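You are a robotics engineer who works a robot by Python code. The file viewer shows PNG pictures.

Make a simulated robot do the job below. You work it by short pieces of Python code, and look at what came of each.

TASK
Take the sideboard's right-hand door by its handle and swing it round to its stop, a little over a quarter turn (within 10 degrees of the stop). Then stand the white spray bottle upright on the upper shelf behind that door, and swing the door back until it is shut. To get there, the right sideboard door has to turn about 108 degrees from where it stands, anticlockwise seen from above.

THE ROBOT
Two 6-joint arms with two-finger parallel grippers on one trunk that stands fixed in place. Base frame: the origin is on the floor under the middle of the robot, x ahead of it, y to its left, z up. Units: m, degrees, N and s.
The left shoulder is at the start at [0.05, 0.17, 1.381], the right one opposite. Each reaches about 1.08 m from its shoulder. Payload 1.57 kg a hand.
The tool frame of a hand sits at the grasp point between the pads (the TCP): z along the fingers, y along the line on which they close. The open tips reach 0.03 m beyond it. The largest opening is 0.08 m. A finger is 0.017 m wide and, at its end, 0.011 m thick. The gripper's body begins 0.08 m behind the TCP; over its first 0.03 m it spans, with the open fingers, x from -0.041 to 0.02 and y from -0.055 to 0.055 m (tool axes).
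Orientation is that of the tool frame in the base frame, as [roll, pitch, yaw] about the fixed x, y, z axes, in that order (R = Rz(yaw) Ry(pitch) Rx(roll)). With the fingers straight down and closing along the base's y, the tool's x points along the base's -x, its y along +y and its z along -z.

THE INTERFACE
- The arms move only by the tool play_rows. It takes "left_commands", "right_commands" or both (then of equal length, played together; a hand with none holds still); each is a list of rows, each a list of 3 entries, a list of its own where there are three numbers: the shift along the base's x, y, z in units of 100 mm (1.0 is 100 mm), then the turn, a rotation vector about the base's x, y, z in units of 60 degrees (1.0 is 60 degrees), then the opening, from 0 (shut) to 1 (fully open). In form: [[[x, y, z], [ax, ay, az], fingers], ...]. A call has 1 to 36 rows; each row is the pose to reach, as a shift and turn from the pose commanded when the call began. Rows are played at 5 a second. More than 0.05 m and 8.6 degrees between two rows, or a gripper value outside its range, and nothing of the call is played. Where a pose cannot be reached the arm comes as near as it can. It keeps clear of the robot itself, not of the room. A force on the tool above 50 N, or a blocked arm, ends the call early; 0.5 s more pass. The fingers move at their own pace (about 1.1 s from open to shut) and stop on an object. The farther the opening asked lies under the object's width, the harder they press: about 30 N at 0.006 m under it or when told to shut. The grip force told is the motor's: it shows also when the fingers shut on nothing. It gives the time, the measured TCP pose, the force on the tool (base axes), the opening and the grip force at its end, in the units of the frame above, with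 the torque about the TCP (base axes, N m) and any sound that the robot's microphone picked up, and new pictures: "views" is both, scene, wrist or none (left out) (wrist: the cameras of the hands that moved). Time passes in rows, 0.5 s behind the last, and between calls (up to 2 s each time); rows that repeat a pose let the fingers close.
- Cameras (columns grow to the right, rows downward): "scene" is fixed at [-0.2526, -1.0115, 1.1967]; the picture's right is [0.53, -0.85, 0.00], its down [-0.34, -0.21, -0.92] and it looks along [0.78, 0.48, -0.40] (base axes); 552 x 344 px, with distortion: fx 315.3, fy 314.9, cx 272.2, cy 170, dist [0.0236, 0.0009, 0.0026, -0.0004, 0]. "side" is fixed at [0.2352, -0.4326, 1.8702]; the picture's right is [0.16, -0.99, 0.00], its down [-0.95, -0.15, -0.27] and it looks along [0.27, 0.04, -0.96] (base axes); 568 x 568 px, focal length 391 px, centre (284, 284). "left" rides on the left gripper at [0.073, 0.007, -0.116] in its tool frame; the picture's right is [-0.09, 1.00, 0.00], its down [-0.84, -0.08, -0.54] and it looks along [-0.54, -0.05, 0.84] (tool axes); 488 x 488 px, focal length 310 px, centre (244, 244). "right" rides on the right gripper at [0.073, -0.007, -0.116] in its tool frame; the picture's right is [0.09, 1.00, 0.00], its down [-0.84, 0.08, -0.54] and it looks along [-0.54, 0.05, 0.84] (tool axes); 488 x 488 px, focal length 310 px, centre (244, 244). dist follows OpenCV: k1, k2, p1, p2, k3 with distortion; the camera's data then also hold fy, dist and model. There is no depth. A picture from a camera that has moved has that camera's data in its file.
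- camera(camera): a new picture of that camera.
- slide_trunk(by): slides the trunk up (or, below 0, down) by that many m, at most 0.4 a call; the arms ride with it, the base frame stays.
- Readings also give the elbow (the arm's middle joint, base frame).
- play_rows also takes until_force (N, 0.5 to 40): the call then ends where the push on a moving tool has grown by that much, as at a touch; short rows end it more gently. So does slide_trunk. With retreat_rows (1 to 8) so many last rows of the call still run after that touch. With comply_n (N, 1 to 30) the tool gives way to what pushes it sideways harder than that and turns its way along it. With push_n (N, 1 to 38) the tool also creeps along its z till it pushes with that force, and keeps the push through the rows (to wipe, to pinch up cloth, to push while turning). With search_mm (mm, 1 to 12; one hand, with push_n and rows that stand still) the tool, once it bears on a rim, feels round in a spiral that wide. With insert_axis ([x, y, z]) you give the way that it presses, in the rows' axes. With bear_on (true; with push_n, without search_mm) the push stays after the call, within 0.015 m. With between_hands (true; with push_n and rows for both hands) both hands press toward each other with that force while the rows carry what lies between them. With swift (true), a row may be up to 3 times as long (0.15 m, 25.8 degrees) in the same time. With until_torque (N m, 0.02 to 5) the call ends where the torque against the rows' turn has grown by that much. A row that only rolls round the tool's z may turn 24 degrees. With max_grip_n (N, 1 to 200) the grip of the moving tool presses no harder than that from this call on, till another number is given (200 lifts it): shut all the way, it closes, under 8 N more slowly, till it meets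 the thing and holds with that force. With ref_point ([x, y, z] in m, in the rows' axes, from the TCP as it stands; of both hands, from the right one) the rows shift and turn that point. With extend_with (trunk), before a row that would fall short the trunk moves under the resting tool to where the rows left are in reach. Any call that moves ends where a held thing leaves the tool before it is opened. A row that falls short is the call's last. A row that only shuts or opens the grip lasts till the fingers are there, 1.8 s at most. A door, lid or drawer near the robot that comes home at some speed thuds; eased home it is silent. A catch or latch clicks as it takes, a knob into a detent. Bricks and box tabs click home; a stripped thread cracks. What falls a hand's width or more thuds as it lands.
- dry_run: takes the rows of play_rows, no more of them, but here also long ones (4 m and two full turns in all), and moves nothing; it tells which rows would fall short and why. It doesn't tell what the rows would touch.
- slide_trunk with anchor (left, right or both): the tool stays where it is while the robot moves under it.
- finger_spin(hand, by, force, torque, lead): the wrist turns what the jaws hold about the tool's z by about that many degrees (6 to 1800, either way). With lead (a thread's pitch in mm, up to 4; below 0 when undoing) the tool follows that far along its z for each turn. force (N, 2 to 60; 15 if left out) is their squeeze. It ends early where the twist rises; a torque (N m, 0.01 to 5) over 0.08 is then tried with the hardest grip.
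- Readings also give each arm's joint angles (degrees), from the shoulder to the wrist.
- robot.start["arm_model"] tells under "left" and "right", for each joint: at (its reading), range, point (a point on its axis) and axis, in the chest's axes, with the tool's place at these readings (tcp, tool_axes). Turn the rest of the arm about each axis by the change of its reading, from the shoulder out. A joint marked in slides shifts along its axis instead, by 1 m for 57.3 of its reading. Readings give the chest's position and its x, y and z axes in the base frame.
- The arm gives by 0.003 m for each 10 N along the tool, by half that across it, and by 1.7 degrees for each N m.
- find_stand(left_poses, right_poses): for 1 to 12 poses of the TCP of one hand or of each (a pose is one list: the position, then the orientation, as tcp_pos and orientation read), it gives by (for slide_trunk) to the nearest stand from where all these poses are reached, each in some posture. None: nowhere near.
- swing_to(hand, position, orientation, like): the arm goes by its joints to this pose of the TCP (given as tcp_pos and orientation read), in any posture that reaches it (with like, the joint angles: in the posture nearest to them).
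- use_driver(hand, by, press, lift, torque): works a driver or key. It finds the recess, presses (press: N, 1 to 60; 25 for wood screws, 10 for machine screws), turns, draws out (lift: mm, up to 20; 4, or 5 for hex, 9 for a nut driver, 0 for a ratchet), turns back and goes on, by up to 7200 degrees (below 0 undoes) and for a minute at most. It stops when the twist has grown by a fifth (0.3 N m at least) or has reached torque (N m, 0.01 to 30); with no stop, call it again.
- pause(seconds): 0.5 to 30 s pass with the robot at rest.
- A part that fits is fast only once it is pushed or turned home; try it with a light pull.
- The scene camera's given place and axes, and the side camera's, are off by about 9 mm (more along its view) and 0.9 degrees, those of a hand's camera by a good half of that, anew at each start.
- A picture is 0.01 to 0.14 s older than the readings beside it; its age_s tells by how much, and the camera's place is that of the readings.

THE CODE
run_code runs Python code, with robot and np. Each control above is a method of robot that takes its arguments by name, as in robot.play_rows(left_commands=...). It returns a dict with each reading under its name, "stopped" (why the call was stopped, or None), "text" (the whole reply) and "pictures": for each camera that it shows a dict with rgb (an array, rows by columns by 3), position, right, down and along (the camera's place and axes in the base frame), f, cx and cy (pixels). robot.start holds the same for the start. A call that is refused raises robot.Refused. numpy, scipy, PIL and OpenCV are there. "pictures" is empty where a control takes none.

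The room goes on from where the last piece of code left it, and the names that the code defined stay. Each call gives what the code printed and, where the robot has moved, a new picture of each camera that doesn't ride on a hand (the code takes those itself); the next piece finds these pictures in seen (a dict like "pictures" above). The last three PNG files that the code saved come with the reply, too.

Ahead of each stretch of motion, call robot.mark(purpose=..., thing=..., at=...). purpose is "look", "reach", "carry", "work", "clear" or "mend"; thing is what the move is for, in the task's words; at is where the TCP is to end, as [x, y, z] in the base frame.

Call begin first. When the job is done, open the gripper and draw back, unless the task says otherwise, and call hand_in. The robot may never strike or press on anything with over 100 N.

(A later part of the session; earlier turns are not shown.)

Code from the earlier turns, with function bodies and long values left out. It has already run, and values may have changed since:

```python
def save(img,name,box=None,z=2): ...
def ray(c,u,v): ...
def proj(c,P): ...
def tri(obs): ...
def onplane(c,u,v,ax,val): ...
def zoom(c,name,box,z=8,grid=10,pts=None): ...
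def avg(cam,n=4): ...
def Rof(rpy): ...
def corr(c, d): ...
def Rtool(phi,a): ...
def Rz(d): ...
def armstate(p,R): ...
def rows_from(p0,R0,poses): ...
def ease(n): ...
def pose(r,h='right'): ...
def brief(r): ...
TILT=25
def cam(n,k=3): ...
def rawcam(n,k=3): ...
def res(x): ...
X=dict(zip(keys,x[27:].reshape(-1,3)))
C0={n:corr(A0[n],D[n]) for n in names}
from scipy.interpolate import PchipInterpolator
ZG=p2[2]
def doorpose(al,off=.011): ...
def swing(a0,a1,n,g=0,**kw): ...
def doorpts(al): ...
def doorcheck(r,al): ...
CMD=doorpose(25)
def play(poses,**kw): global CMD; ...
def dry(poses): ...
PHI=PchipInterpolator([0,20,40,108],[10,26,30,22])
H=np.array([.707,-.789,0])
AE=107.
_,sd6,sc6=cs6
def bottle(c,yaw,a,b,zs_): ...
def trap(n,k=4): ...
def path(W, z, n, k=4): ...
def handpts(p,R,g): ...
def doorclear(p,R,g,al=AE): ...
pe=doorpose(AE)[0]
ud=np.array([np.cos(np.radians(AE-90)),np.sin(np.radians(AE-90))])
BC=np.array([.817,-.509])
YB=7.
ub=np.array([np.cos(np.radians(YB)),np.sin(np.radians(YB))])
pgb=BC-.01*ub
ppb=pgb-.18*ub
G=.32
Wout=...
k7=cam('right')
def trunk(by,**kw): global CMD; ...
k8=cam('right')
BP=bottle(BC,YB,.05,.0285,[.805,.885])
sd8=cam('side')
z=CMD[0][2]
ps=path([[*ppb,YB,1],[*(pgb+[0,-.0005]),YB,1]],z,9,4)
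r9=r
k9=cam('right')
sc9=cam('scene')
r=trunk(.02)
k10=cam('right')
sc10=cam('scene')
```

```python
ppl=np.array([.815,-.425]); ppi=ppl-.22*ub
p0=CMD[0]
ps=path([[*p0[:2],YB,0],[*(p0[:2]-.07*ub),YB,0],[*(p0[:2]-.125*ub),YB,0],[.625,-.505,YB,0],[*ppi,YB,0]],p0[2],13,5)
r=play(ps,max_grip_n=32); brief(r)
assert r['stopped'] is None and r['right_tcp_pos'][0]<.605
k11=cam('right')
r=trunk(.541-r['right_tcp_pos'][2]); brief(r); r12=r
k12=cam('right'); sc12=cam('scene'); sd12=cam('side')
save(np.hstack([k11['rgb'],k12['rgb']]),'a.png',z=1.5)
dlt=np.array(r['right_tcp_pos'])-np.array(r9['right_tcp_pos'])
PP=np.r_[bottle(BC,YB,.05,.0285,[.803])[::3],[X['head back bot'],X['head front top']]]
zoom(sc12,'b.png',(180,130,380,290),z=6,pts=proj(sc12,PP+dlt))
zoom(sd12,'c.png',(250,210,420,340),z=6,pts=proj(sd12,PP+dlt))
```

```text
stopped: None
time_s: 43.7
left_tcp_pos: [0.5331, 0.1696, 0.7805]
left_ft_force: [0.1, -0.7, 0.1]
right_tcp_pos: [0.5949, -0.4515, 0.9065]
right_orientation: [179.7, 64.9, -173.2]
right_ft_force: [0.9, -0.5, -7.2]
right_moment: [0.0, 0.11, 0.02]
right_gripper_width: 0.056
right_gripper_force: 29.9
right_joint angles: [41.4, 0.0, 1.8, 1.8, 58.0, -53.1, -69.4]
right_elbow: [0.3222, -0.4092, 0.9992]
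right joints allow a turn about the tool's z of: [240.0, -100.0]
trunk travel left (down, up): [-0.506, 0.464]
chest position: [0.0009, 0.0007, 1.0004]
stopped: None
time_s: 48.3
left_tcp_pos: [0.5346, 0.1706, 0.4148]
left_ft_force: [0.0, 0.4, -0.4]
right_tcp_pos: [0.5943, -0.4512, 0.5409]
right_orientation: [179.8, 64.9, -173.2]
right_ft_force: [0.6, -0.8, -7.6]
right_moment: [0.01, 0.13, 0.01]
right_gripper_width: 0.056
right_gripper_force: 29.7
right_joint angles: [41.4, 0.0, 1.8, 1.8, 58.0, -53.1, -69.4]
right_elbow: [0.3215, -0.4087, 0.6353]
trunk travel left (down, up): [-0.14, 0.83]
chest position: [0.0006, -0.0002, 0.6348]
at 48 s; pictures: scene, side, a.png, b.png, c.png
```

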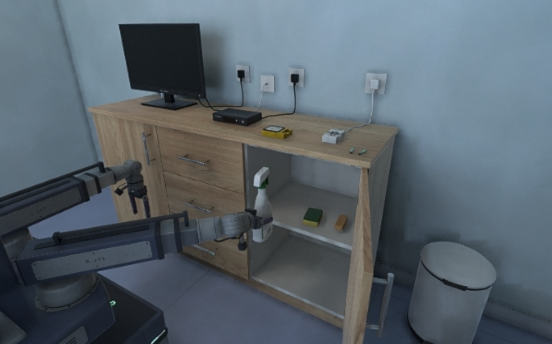

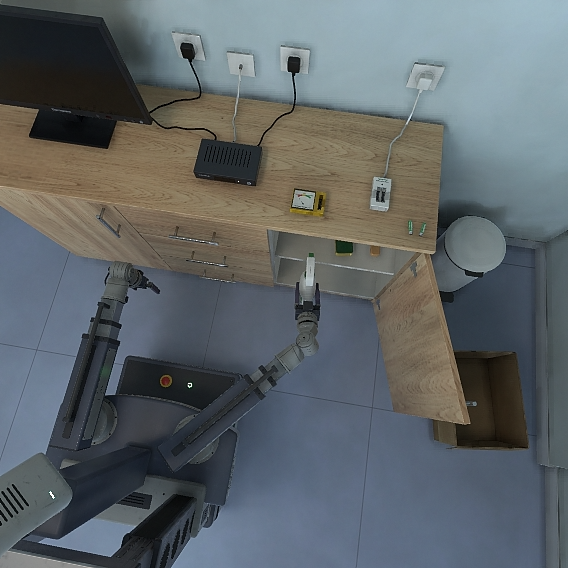

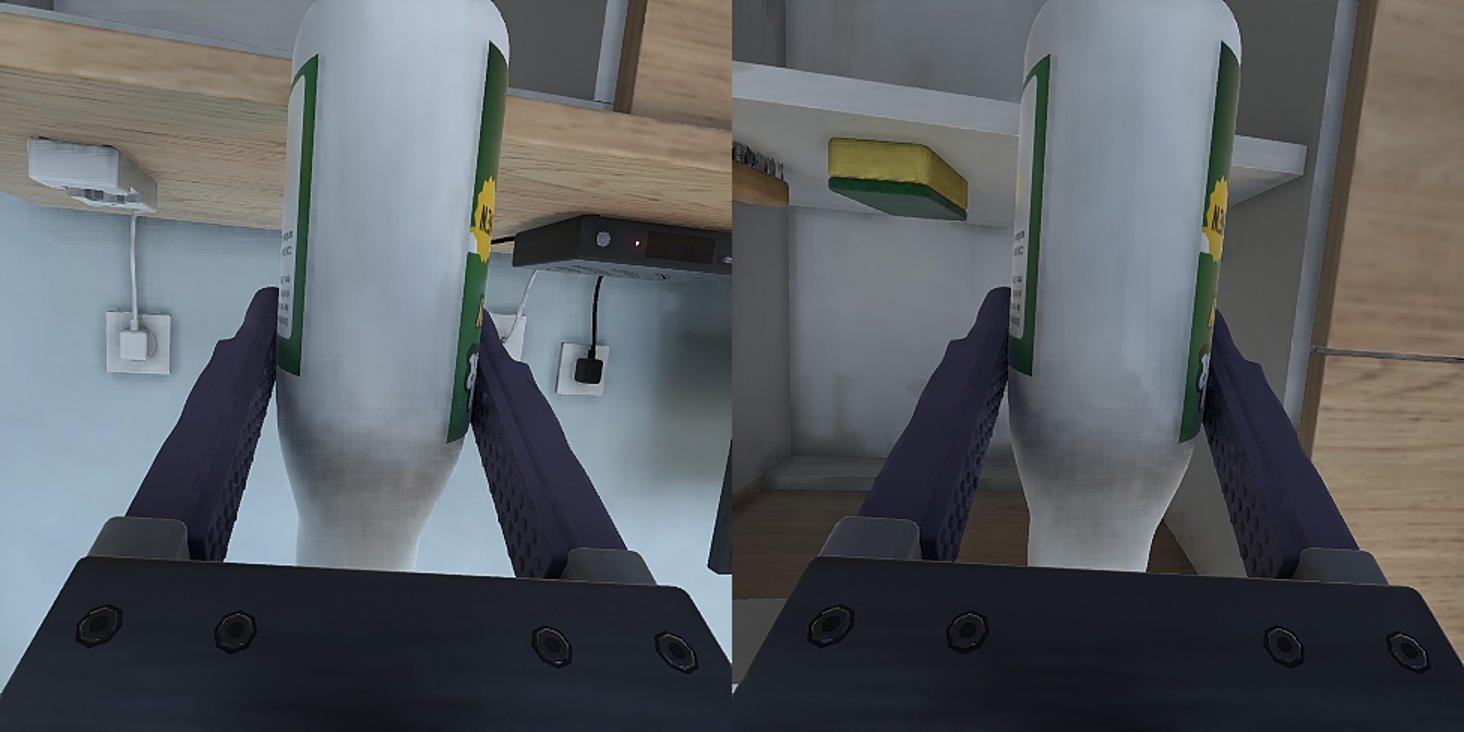

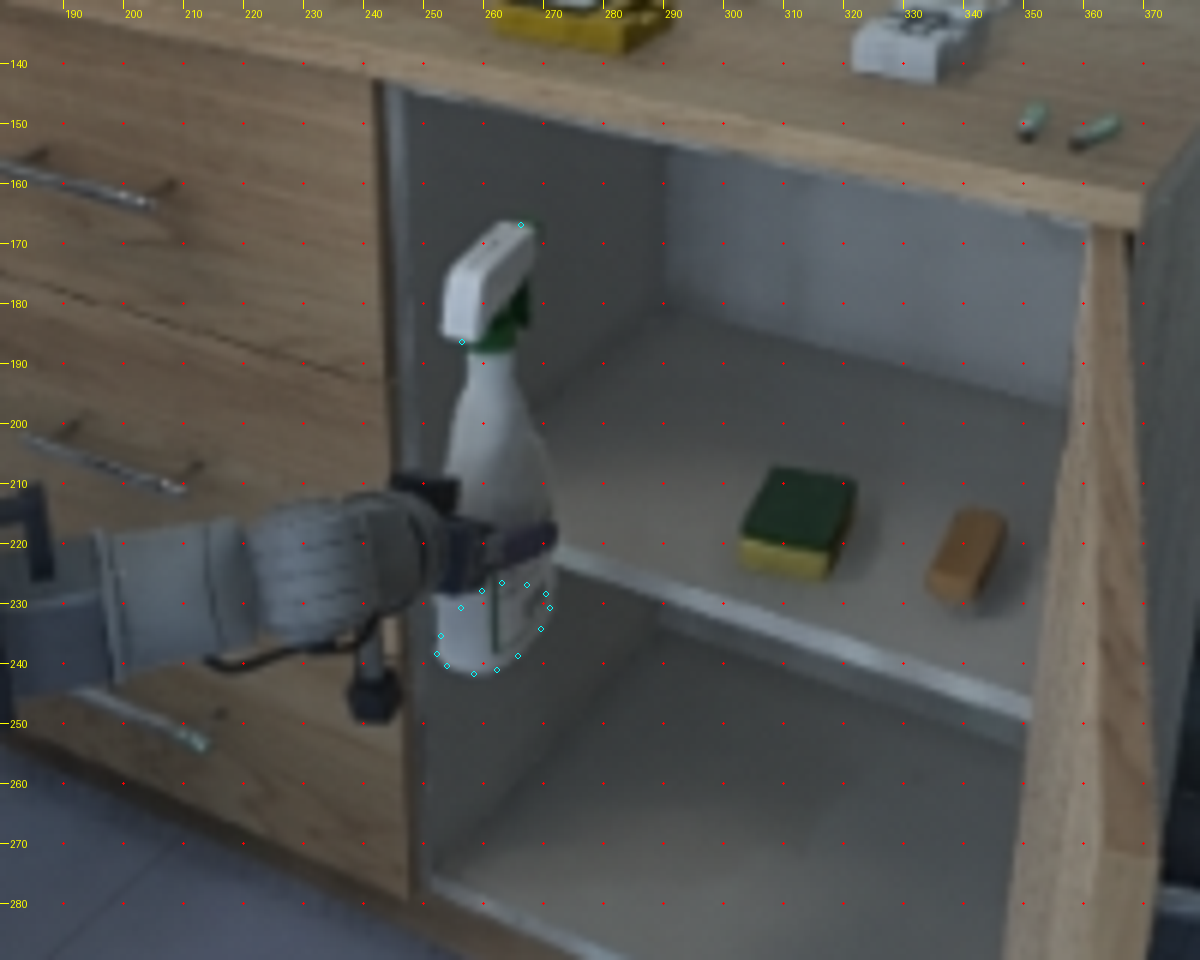

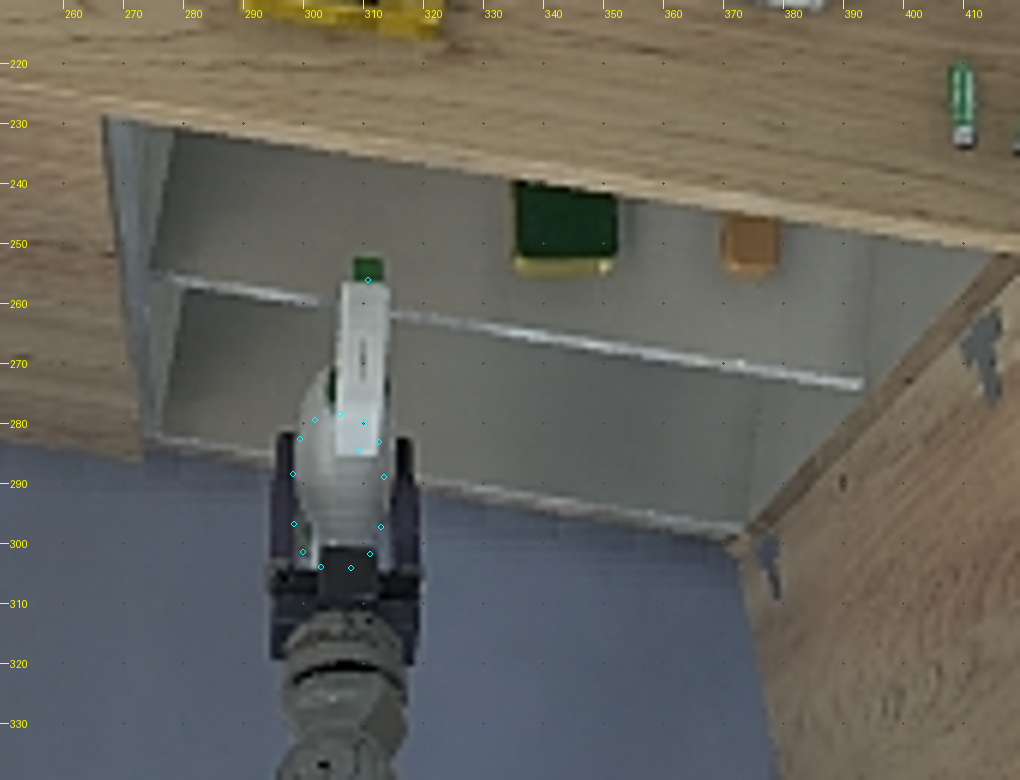

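```python
q=tri([(sc6,251,213.3),(sd6,274.7,254.6),(k12,382,116.5)]); print('shelf',q)
assert abs(q[0][2]-.433)<.008
ppl=ppl+.005*ub
r=play(path([[*ppi,YB,0],[*ppl,YB,0]],CMD[0][2],12,5)); brief(r)
assert r['stopped'] is None
r=trunk(-.032,until_force=6); brief(r); r13=r
k13=cam('right'); sc13=cam('scene')
save(np.hstack([k12['rgb'],k13['rgb']]),'a.png',z=1.5)
dlt=np.array(r['right_tcp_pos'])-np.array(r9['right_tcp_pos'])
zoom(sc13,'b.png',(180,130,380,290),z=6,pts=proj(sc13,PP+dlt))
```

```text
shelf (array([ 0.7395, -0.3078,  0.4335]), [0.0006, 0.0009, 0.0014])
stopped: None
time_s: 51.0
left_tcp_pos: [0.5348, 0.1708, 0.4145]
left_ft_force: [0.1, 0.1, 0.0]
right_tcp_pos: [0.8162, -0.4255, 0.5403]
right_orientation: [179.7, 64.8, -173.1]
right_ft_force: [1.4, 0.2, -8.0]
right_moment: [-0.06, 0.14, 0.01]
right_gripper_width: 0.056
right_gripper_force: 29.3
right_joint angles: [26.2, 0.0, 6.7, 6.7, 49.5, -40.8, -57.1]
right_elbow: [0.5284, -0.4048, 0.6356]
right joints allow a turn about the tool's z of: [230.0, -110.0]
trunk travel left (down, up): [-0.14, 0.83]
chest position: [0.0009, -0.0001, 0.6348]
stopped: the force on the tool changed by as much as was asked; the commanded pose is now the measured one
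time_s: 53.1
left_tcp_pos: [0.5341, 0.1698, 0.395]
left_ft_force: [0.6, -0.2, 0.3]
right_tcp_pos: [0.8149, -0.4261, 0.5193]
right_orientation: [179.7, 65.1, -173.2]
right_ft_force: [-0.2, -0.5, -7.1]
right_moment: [0.01, 0.09, -0.02]
right_gripper_width: 0.056
right_gripper_force: 29.2
right_joint angles: [26.3, 0.0, 6.6, 6.6, 49.9, -40.8, -57.4]
right_elbow: [0.5253, -0.4055, 0.6139]
trunk travel left (down, up): [-0.12, 0.85]
chest position: [-0.0001, -0.0008, 0.6136]
stopped: the force on the tool changed by as much as was asked; the commanded pose is now the measured one
at 53 s; pictures: scene, side, a.png, b.png
```

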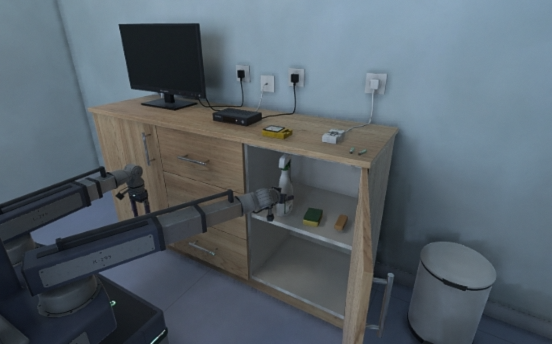

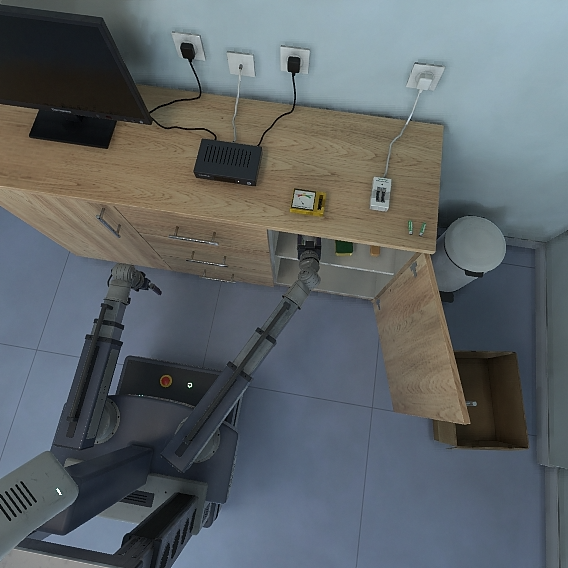

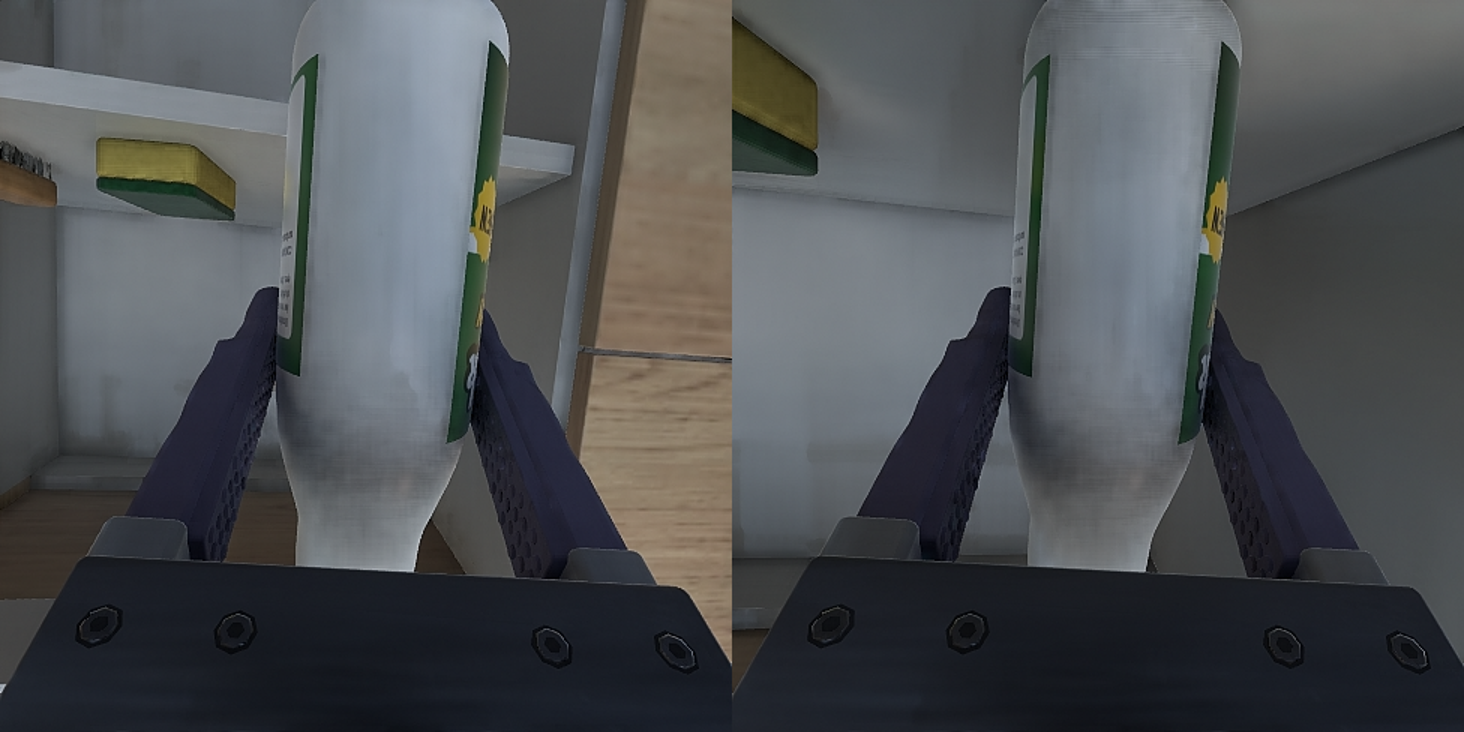

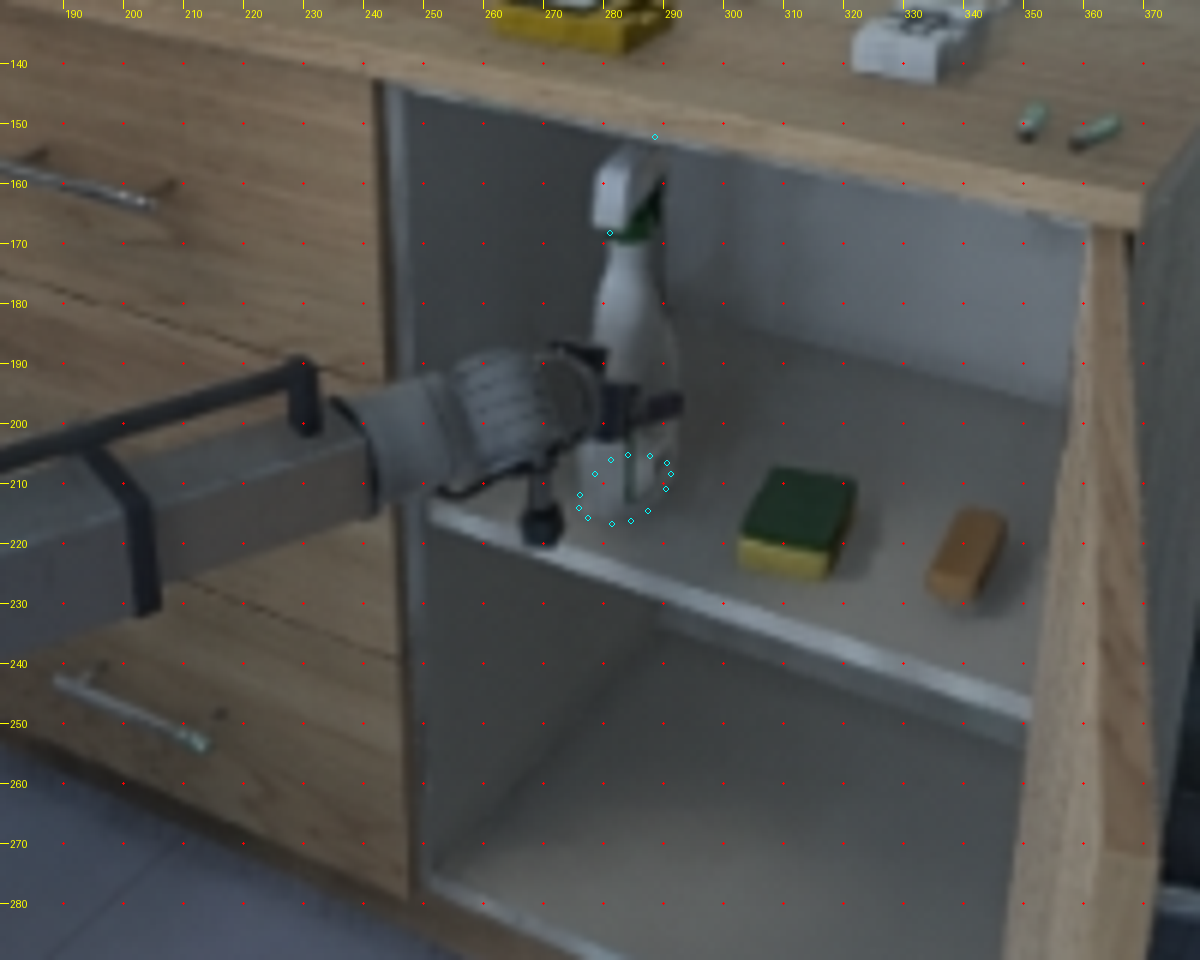

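```python
CMD=pose(r13)
r=trunk(-.003); brief(r); r14=r
```

```text
stopped: None
time_s: 53.7
left_tcp_pos: [0.533, 0.1694, 0.3926]
left_ft_force: [0.2, 0.3, 0.1]
right_tcp_pos: [0.8153, -0.4262, 0.5191]
right_orientation: [179.7, 65.3, -173.3]
right_ft_force: [0.7, -2.4, 2.6]
right_moment: [0.06, -0.21, 0.03]
right_gripper_width: 0.056
right_gripper_force: 29.2
right_joint angles: [26.3, 0.0, 6.7, 6.7, 50.1, -40.6, -57.5]
right_elbow: [0.5262, -0.4038, 0.6122]
trunk travel left (down, up): [-0.117, 0.853]
chest position: [0.0011, 0.0004, 0.6119]
at 54 s; pictures: scene, side
```

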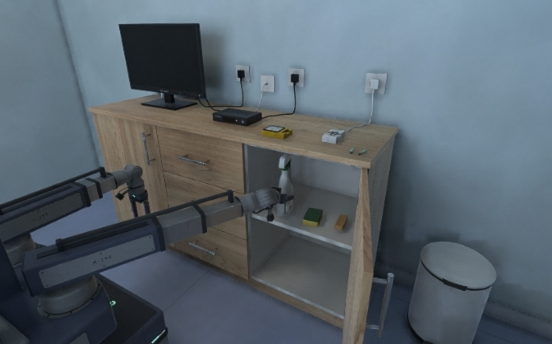

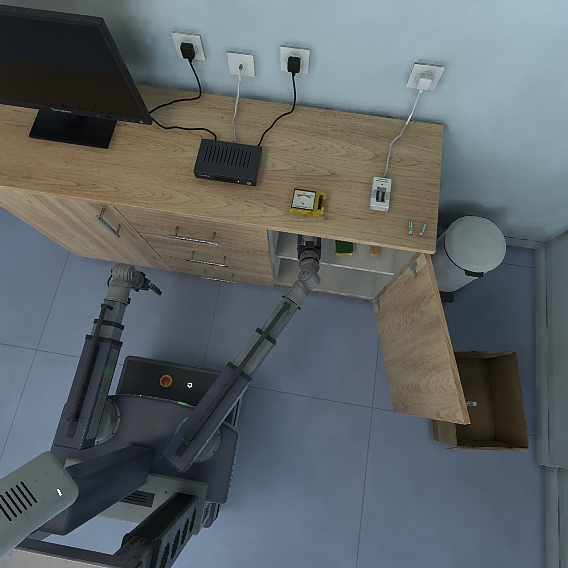

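```python
bx=tri([(C0['right'],119.5,82),(C0['side'],428,355.5)]); print('box corner',bx)
assert bx[0][2]<.38
CMD=pose(r14); p0=CMD[0]
Wb=[[*p0[:2],6.8,1],[*(p0[:2]-.06*ub),YB,1],[*(p0[:2]-.125*ub),YB,1],[.53,-.505,YB,.85],[.36,-.64,9,.55],[.20,-.81,11,G],[.16,-.91,12,G],[.165,-.965,13,G],[*(pe[:2]-.105*ud+[0,.003]),13.5,G]]
ps=path(Wb,p0[2],29,7)
print([round(float(doorclear(*q)),3) for q in ps]); print(armstate(*ps[-1][:2])); 
d=robot.dry_run(right_commands=rows_from(*CMD,ps))['text']; print(d)
assert 'every row' in d
robot.mark(purpose='clear',thing="white spray bottle",at=[float(v) for v in p0])
r=play([(*CMD,1)]); print(r['stopped'],r['right_gripper_width'],r['right_ft_force'],r['right_tcp_pos'])
assert r['right_gripper_width']>.074
robot.mark(purpose='reach',thing="handle of the sideboard's right-hand door",at=[float(v) for v in pe])
r=play(ps); brief(r)
assert r['stopped'] is None
r=trunk(ZG-r['right_tcp_pos'][2]); brief(r); r15=r; print(CMD[0])
cs15=doorcheck(r,AE)
```

```text
box corner (array([ 0.5455, -1.1553, -0.2472]), [0.0011, 0.0011])
[0.274, 0.274, 0.273, 0.27, 0.268, 0.269, 0.27, 0.265, 0.262, 0.257, 0.251, 0.24, 0.227, 0.21, 0.191, 0.172, 0.153, 0.134, 0.114, 0.097, 0.084, 0.057, 0.036, 0.039, 0.044, 0.046, 0.044, 0.04, 0.039]
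{'L': np.float64(0.864), 'dir': np.float64(-94.2), 'pitch': np.float64(106.0), 'wz': np.float64(0.612)}
right hand would fall short: row 16, 17, 18, 19, 20, 21, 22 (row 16: the arm can't take that pose from this posture; short by 0.021 m and 0.0 degrees; another posture of the arm reaches the last pose; with extend_with the robot looks for a place from which the rows are in reach)
Traceback (most recent call last):
  File "code22", line 9, in <module>
    assert 'every row' in d
           ^^^^^^^^^^^^^^^^
AssertionError
at 54 s; pictures: scene, side
```

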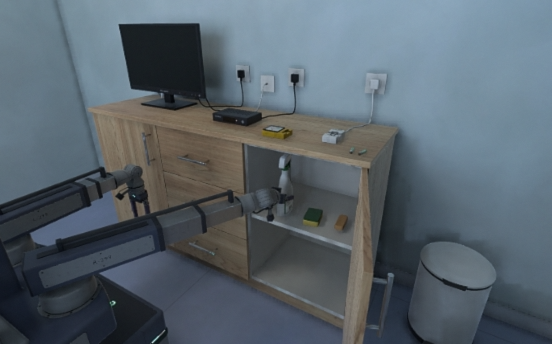

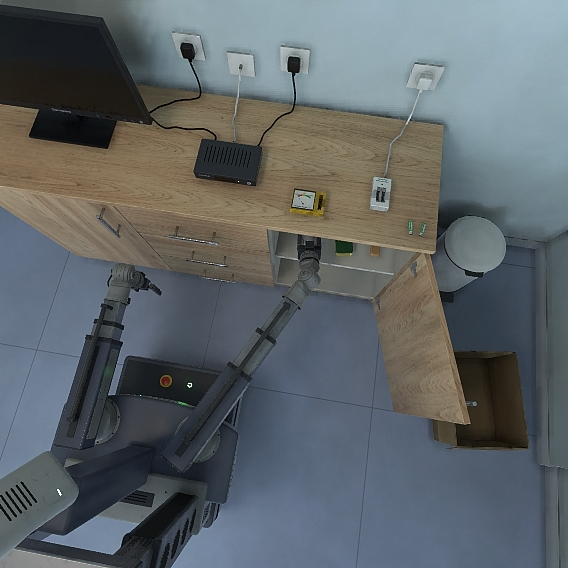

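```python
robot.mark(purpose='clear',thing="white spray bottle",at=[.625,-.46,float(ZG)])
r=play([(*CMD,1)]); print(r['stopped'],r['right_gripper_width'],r['right_ft_force'],r['right_tcp_pos'])
assert r['right_gripper_width']>.074
ps=path([[*p0[:2],6.8,1],[*(p0[:2]-.06*ub),YB,1],[*(p0[:2]-.115*ub),YB,1],[.625,-.465,YB,1]],p0[2]-.001,9,4)
r=play(ps); brief(r)
assert r['stopped'] is None
k14=cam('right')
r=trunk(ZG-r['right_tcp_pos'][2]); brief(r); r15=r; print(CMD[0])
sc15=cam('scene'); sd15=cam('side')
dlt=np.array(r14['right_tcp_pos'])-np.array(r9['right_tcp_pos'])
zoom(k14,'a.png',(0,0,488,488),z=2,grid=20,pts=proj(k14,PP+dlt))
zoom(sc15,'b.png',(220,130,410,344),z=5,pts=proj(sc15,np.r_[PP+dlt,doorpts(AE)]))
zoom(sd15,'c.png',(250,220,520,470),z=4,pts=proj(sd15,doorpts(AE)))
Wb=[[.625,-.465,YB,1],[.49,-.55,8,.8],[.36,-.645,9,.55],[.20,-.81,11,G],[.16,-.91,12,G],[.165,-.965,13,G],[*(pe[:2]-.105*ud+[0,.003]),13.5,G]]
ps=path(Wb,CMD[0][2],23,6); dry(ps)
```

```text
None 0.0798 [-0.3, -0.4, 0.7] [0.8155, -0.4257, 0.5195]
stopped: None
time_s: 57.4
left_tcp_pos: [0.5331, 0.1692, 0.3925]
left_ft_force: [-0.7, -0.1, 0.2]
right_tcp_pos: [0.6268, -0.4637, 0.518]
right_orientation: [-179.7, 64.8, -173.0]
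right_ft_force: [-0.1, -0.7, 0.2]
right_moment: [-0.03, -0.01, 0.02]
right_gripper_width: 0.0798
right_gripper_force: 0.0
right_joint angles: [40.1, 0.0, 2.7, 2.7, 57.2, -51.9, -68.4]
right_elbow: [0.3531, -0.4222, 0.6139]
right joints allow a turn about the tool's z of: [240.0, -100.0]
trunk travel left (down, up): [-0.118, 0.852]
chest position: [0.001, 0.0003, 0.6118]
stopped: None
time_s: 59.5
left_tcp_pos: [0.5327, 0.1694, 0.5346]
left_ft_force: [-0.3, -0.7, -0.4]
right_tcp_pos: [0.6238, -0.4626, 0.6599]
right_orientation: [-179.8, 64.7, -173.0]
right_ft_force: [0.4, -0.3, 0.3]
right_moment: [-0.02, -0.04, -0.02]
right_gripper_width: 0.0798
right_gripper_force: 0.0
right_joint angles: [40.0, 0.0, 2.7, 2.7, 57.1, -51.9, -68.3]
right_elbow: [0.3525, -0.4231, 0.756]
trunk travel left (down, up): [-0.26, 0.71]
chest position: [0.0004, 0.0002, 0.7552]
[ 0.625  -0.465   0.6599]
every row is in reach
at 60 s; pictures: scene, side, a.png, b.png, c.png
```

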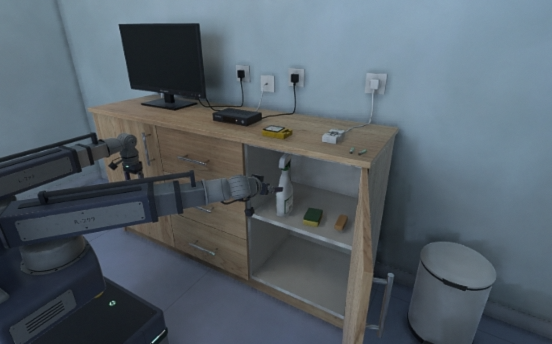

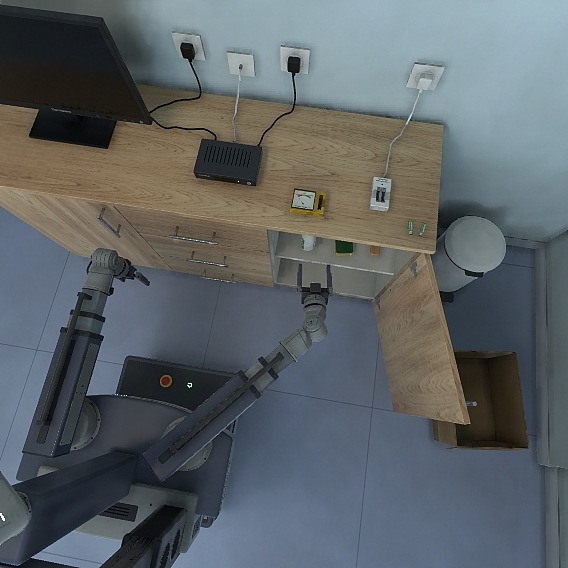

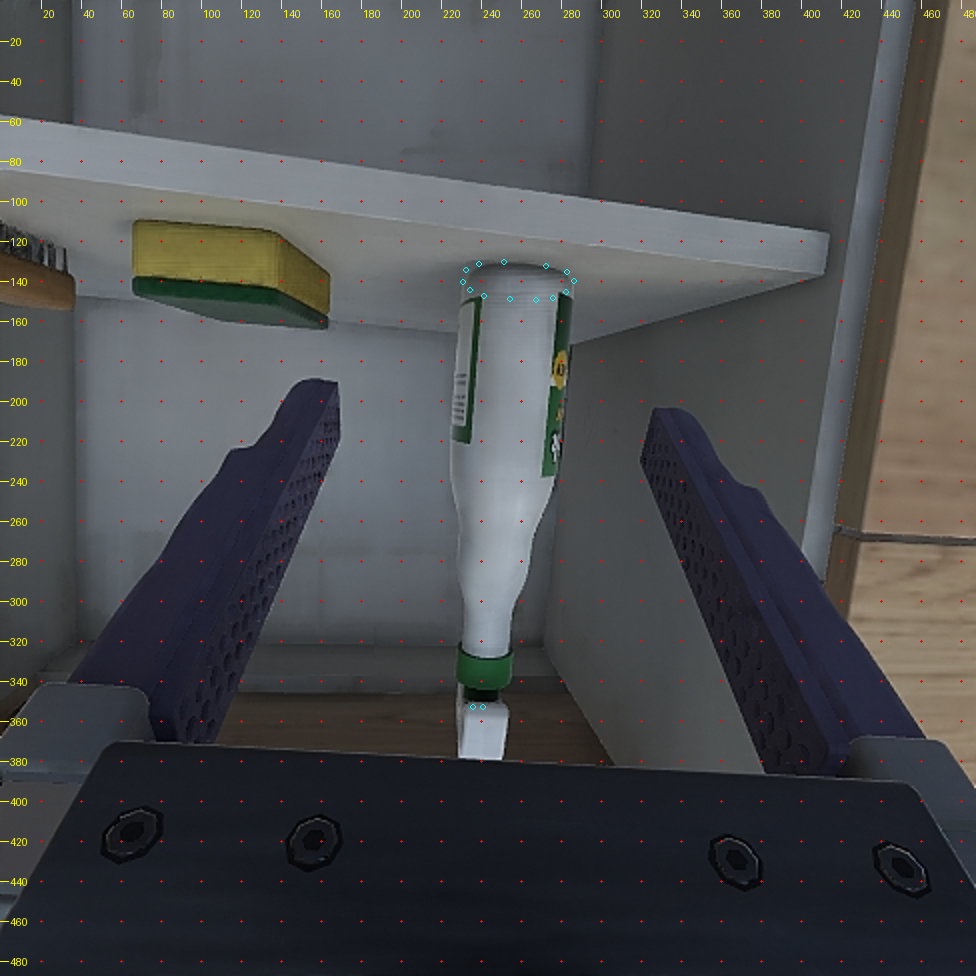

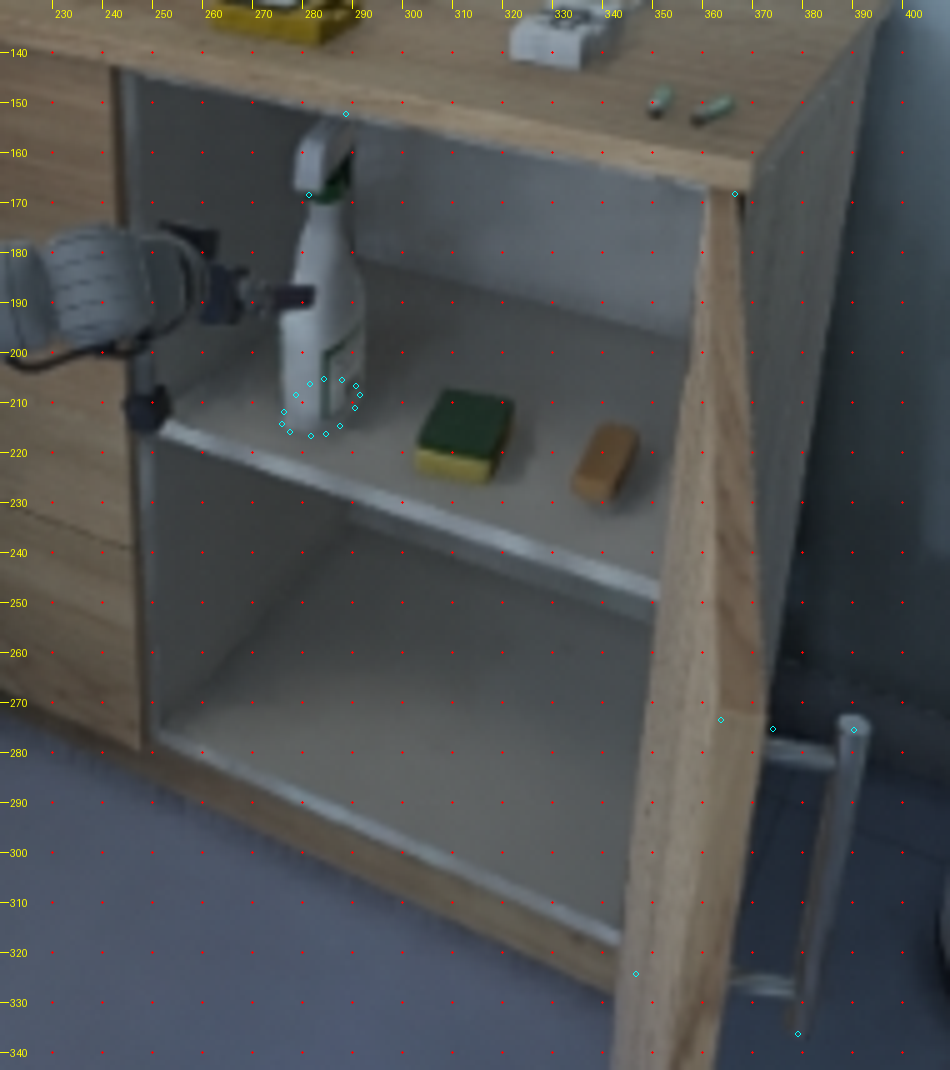

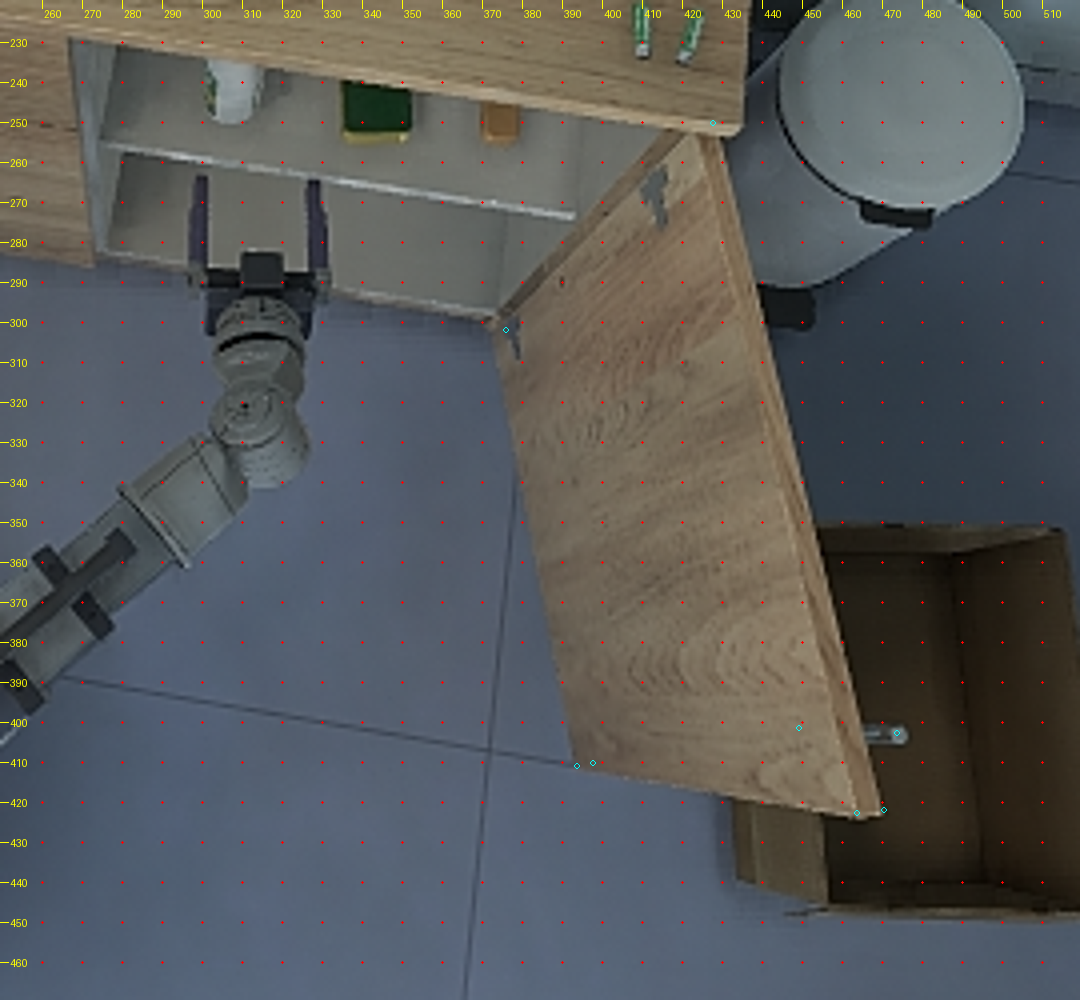

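```python
robot.mark(purpose='reach',thing="handle of the sideboard's right-hand door",at=[float(v) for v in pe])
ZG=CMD[0][2]
r=play(ps); brief(r)
err=np.array(r['right_tcp_pos'])-CMD[0]; print('err',err)
k16=cam('right')
assert r['stopped'] is None and abs(err[:2]@[-ud[1],ud[0]])<.003 and .022<r['right_gripper_width']<.029
Win=[[*CMD[0][:2],13.5,G],[*(pe[:2]-.08*ud),15.5,G],[*(pe[:2]-.04*ud),19,G],[*pe[:2],float(PHI(AE)),G]]
r=play(path(Win,ZG,8,3)+[(*doorpose(AE),0)],max_grip_n=25); brief(r); r17=r
cs17=doorcheck(r,AE)
```

```text
stopped: None
time_s: 64.8
left_tcp_pos: [0.5324, 0.1692, 0.535]
left_ft_force: [-0.5, -0.2, 0.1]
right_tcp_pos: [0.1791, -0.9838, 0.6593]
right_orientation: [179.7, 64.8, -167.1]
right_ft_force: [0.5, -0.9, -0.3]
right_moment: [0.0, 0.02, 0.01]
right_gripper_width: 0.025
right_gripper_force: 0.1
right_joint angles: [94.2, 0.0, 13.2, 13.2, 63.6, -105.9, -97.7]
right_elbow: [-0.0068, -0.9326, 0.7548]
right joints allow a turn about the tool's z of: [270.0, -70.0]
trunk travel left (down, up): [-0.26, 0.71]
chest position: [-0.0019, -0.0009, 0.7545]
err [-0.002   0.0017 -0.0006]
stopped: None
time_s: 67.6
left_tcp_pos: [0.5324, 0.169, 0.535]
left_ft_force: [0.1, 0.4, -0.2]
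right_tcp_pos: [0.2837, -0.9555, 0.6595]
right_orientation: [-180.0, 64.8, -157.5]
right_ft_force: [-2.0, -1.0, 1.2]
right_moment: [-0.12, -0.17, 0.04]
right_gripper_width: 0.012
right_gripper_force: 25.0
right_joint angles: [86.8, 0.0, 13.2, 13.2, 63.5, -107.3, -98.5]
right_elbow: [0.094, -0.93, 0.7541]
right joints allow a turn about the tool's z of: [270.0, -70.0]
trunk travel left (down, up): [-0.26, 0.71]
chest position: [-0.0019, -0.0008, 0.7545]
plan [ 0.2815 -0.9578  0.6599] meas [0.2837, -0.9555, 0.6595] F radial 2.227751633992736 tangent 0.19267240913710382
at 68 s; pictures: scene, side, a.png, b.png, c.png
```

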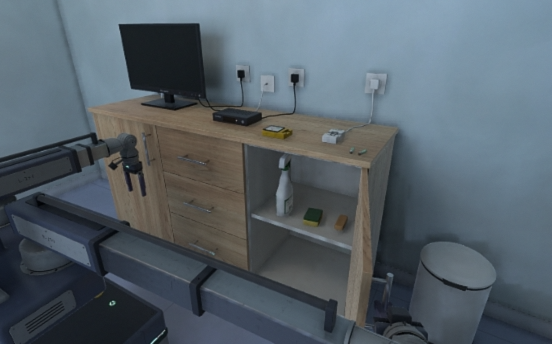

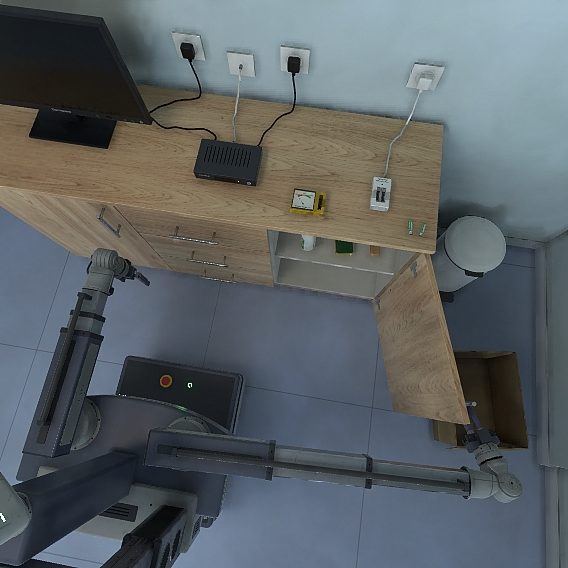

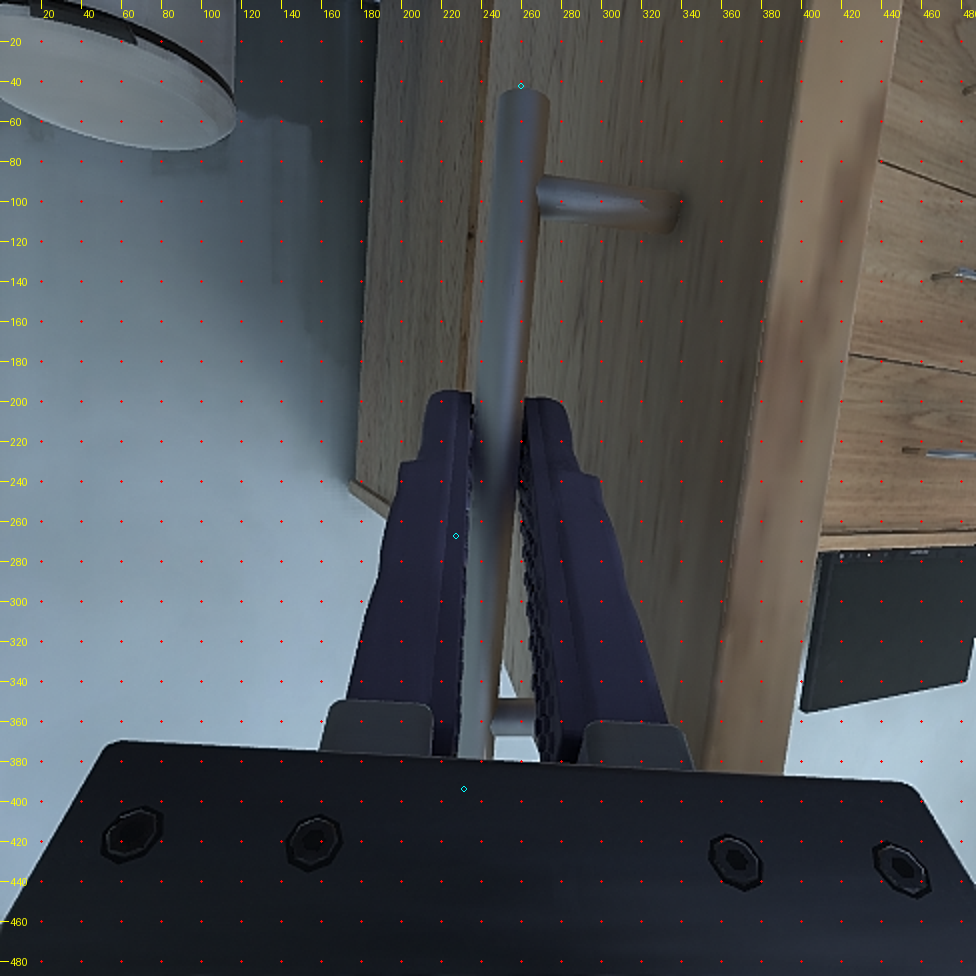

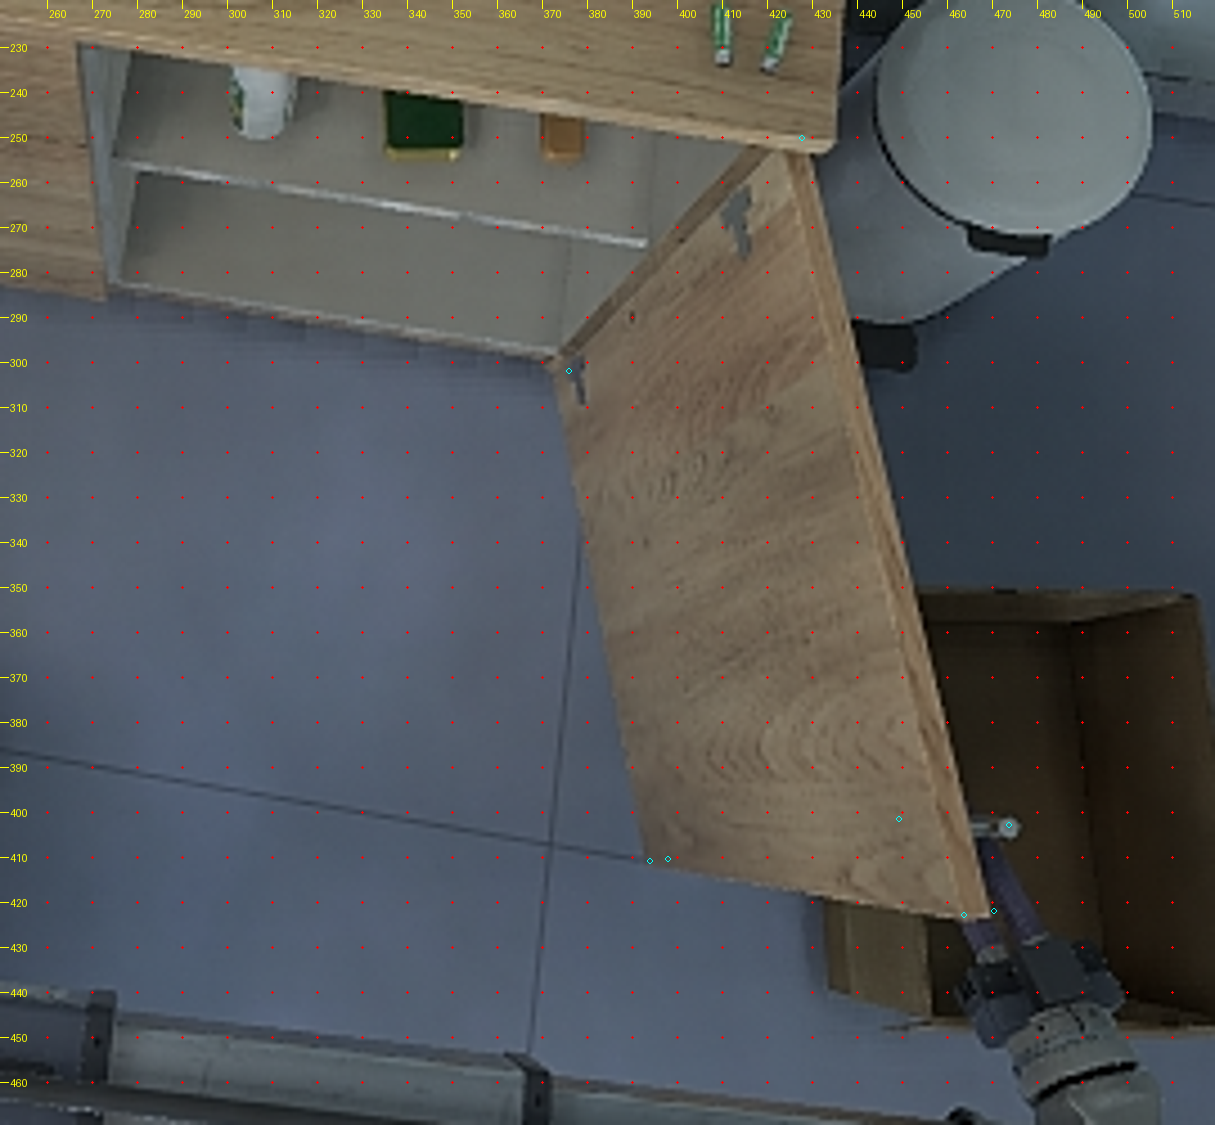

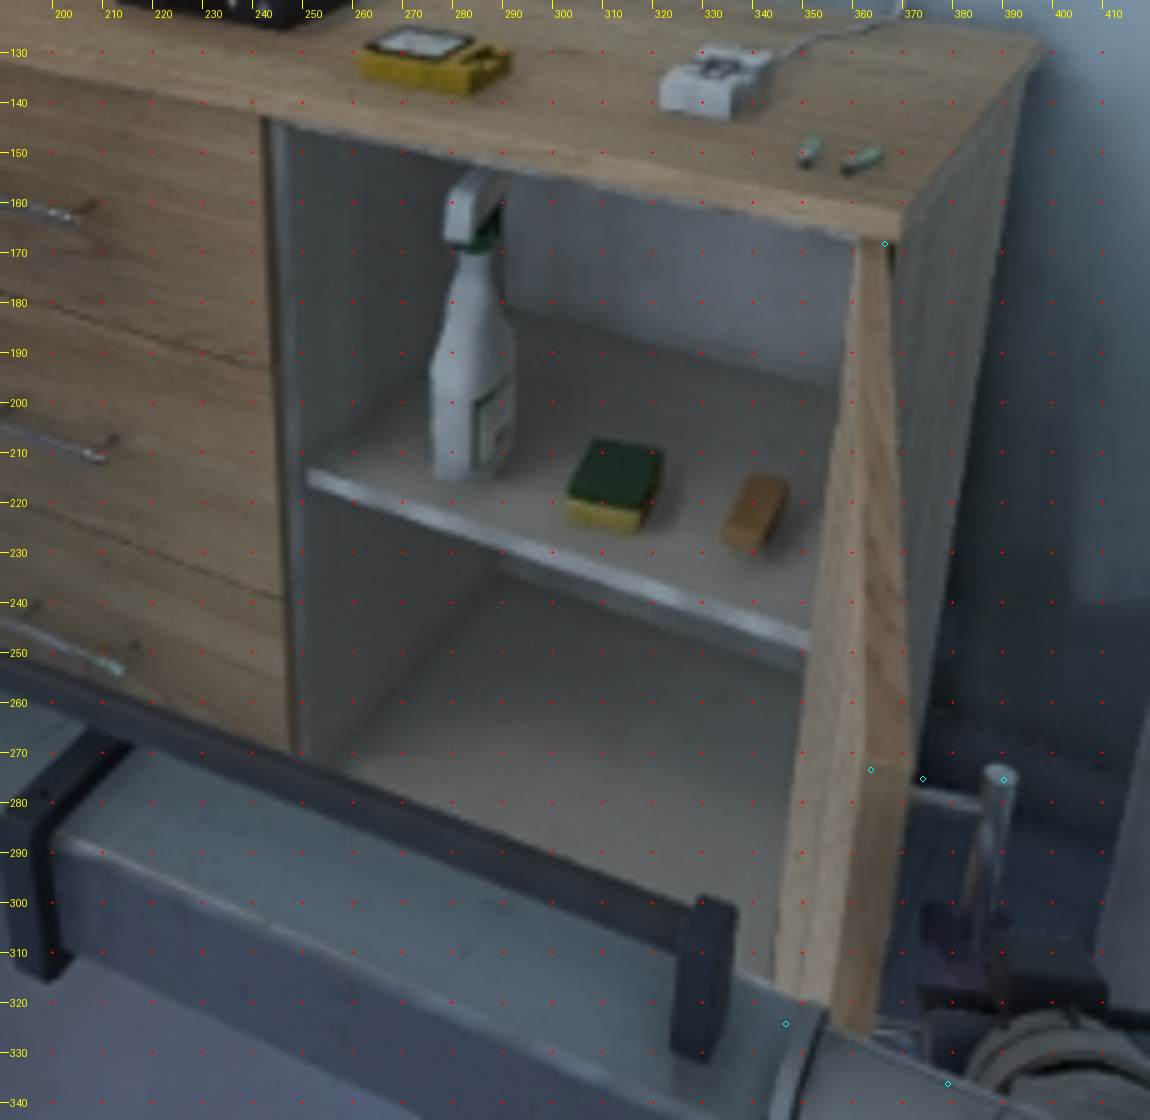

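```python
CMD=(CMD[0]+[0,.002,0],CMD[1])
ps=[(*doorpose(AE-.25+(2-AE+.25)*t),0) for t in trap(36,8)]
d=robot.dry_run(right_commands=rows_from(*CMD,ps))['text']; print(d); assert 'every row' in d
robot.mark(purpose='work',thing="sideboard's right-hand door",at=[float(v) for v in doorpose(0)[0]])
r=play(ps); brief(r); print(CMD[0])
assert r['stopped'] is None and np.linalg.norm(r['right_ft_force'])<20
r=play([(*doorpose(a),0) for a in (1.4,.8,.3,0,-.25,-.5)],until_force=10); brief(r); r18=r
cs18=doorcheck(r,0)
```

```text
every row is in reach
stopped: None
time_s: 75.2
left_tcp_pos: [0.5331, 0.1694, 0.5341]
left_ft_force: [0.0, -0.1, 0.0]
right_tcp_pos: [0.6478, -0.3469, 0.6599]
right_orientation: [179.9, 64.8, -167.8]
right_ft_force: [10.1, 1.5, 0.1]
right_moment: [-0.01, 0.03, 0.02]
right_gripper_width: 0.012
right_gripper_force: 24.1
right_joint angles: [28.5, 0.0, 1.7, 1.7, 54.2, -46.7, -63.7]
right_elbow: [0.3687, -0.3412, 0.753]
right joints allow a turn about the tool's z of: [230.0, -100.0]
trunk travel left (down, up): [-0.26, 0.71]
chest position: [0.0017, -0.0004, 0.7547]
[ 0.6447 -0.3475  0.6599]
stopped: stopped in row 6 (right hand): the force on the tool changed by as much as was asked; the commanded pose now lies on the row's line, as far along as the tool got
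time_s: 77.3
left_tcp_pos: [0.5329, 0.1696, 0.5346]
left_ft_force: [-0.2, -0.2, 0.4]
right_tcp_pos: [0.6603, -0.3462, 0.6599]
right_orientation: [180.0, 64.7, -170.3]
right_ft_force: [-2.5, 0.1, 0.4]
right_moment: [-0.04, 0.0, -0.07]
right_gripper_width: 0.012
right_gripper_force: 24.2
right_joint angles: [26.7, 0.0, 1.8, 1.8, 51.4, -43.4, -59.9]
right_elbow: [0.3726, -0.3306, 0.7544]
right joints allow a turn about the tool's z of: [230.0, -110.0]
trunk travel left (down, up): [-0.26, 0.71]
chest position: [0.0012, -0.0012, 0.7542]
heard: click
stopped in row 6 (right hand): the force on the tool changed by as much as was asked; the commanded pose now lies on the row's line, as far along as the tool got
plan [ 0.6602 -0.3456  0.6599] meas [0.6603, -0.3462, 0.6599] F radial 0.3011284794213952 tangent 2.483811916969833
at 77 s; pictures: scene, side, a.png, b.png, c.png
```

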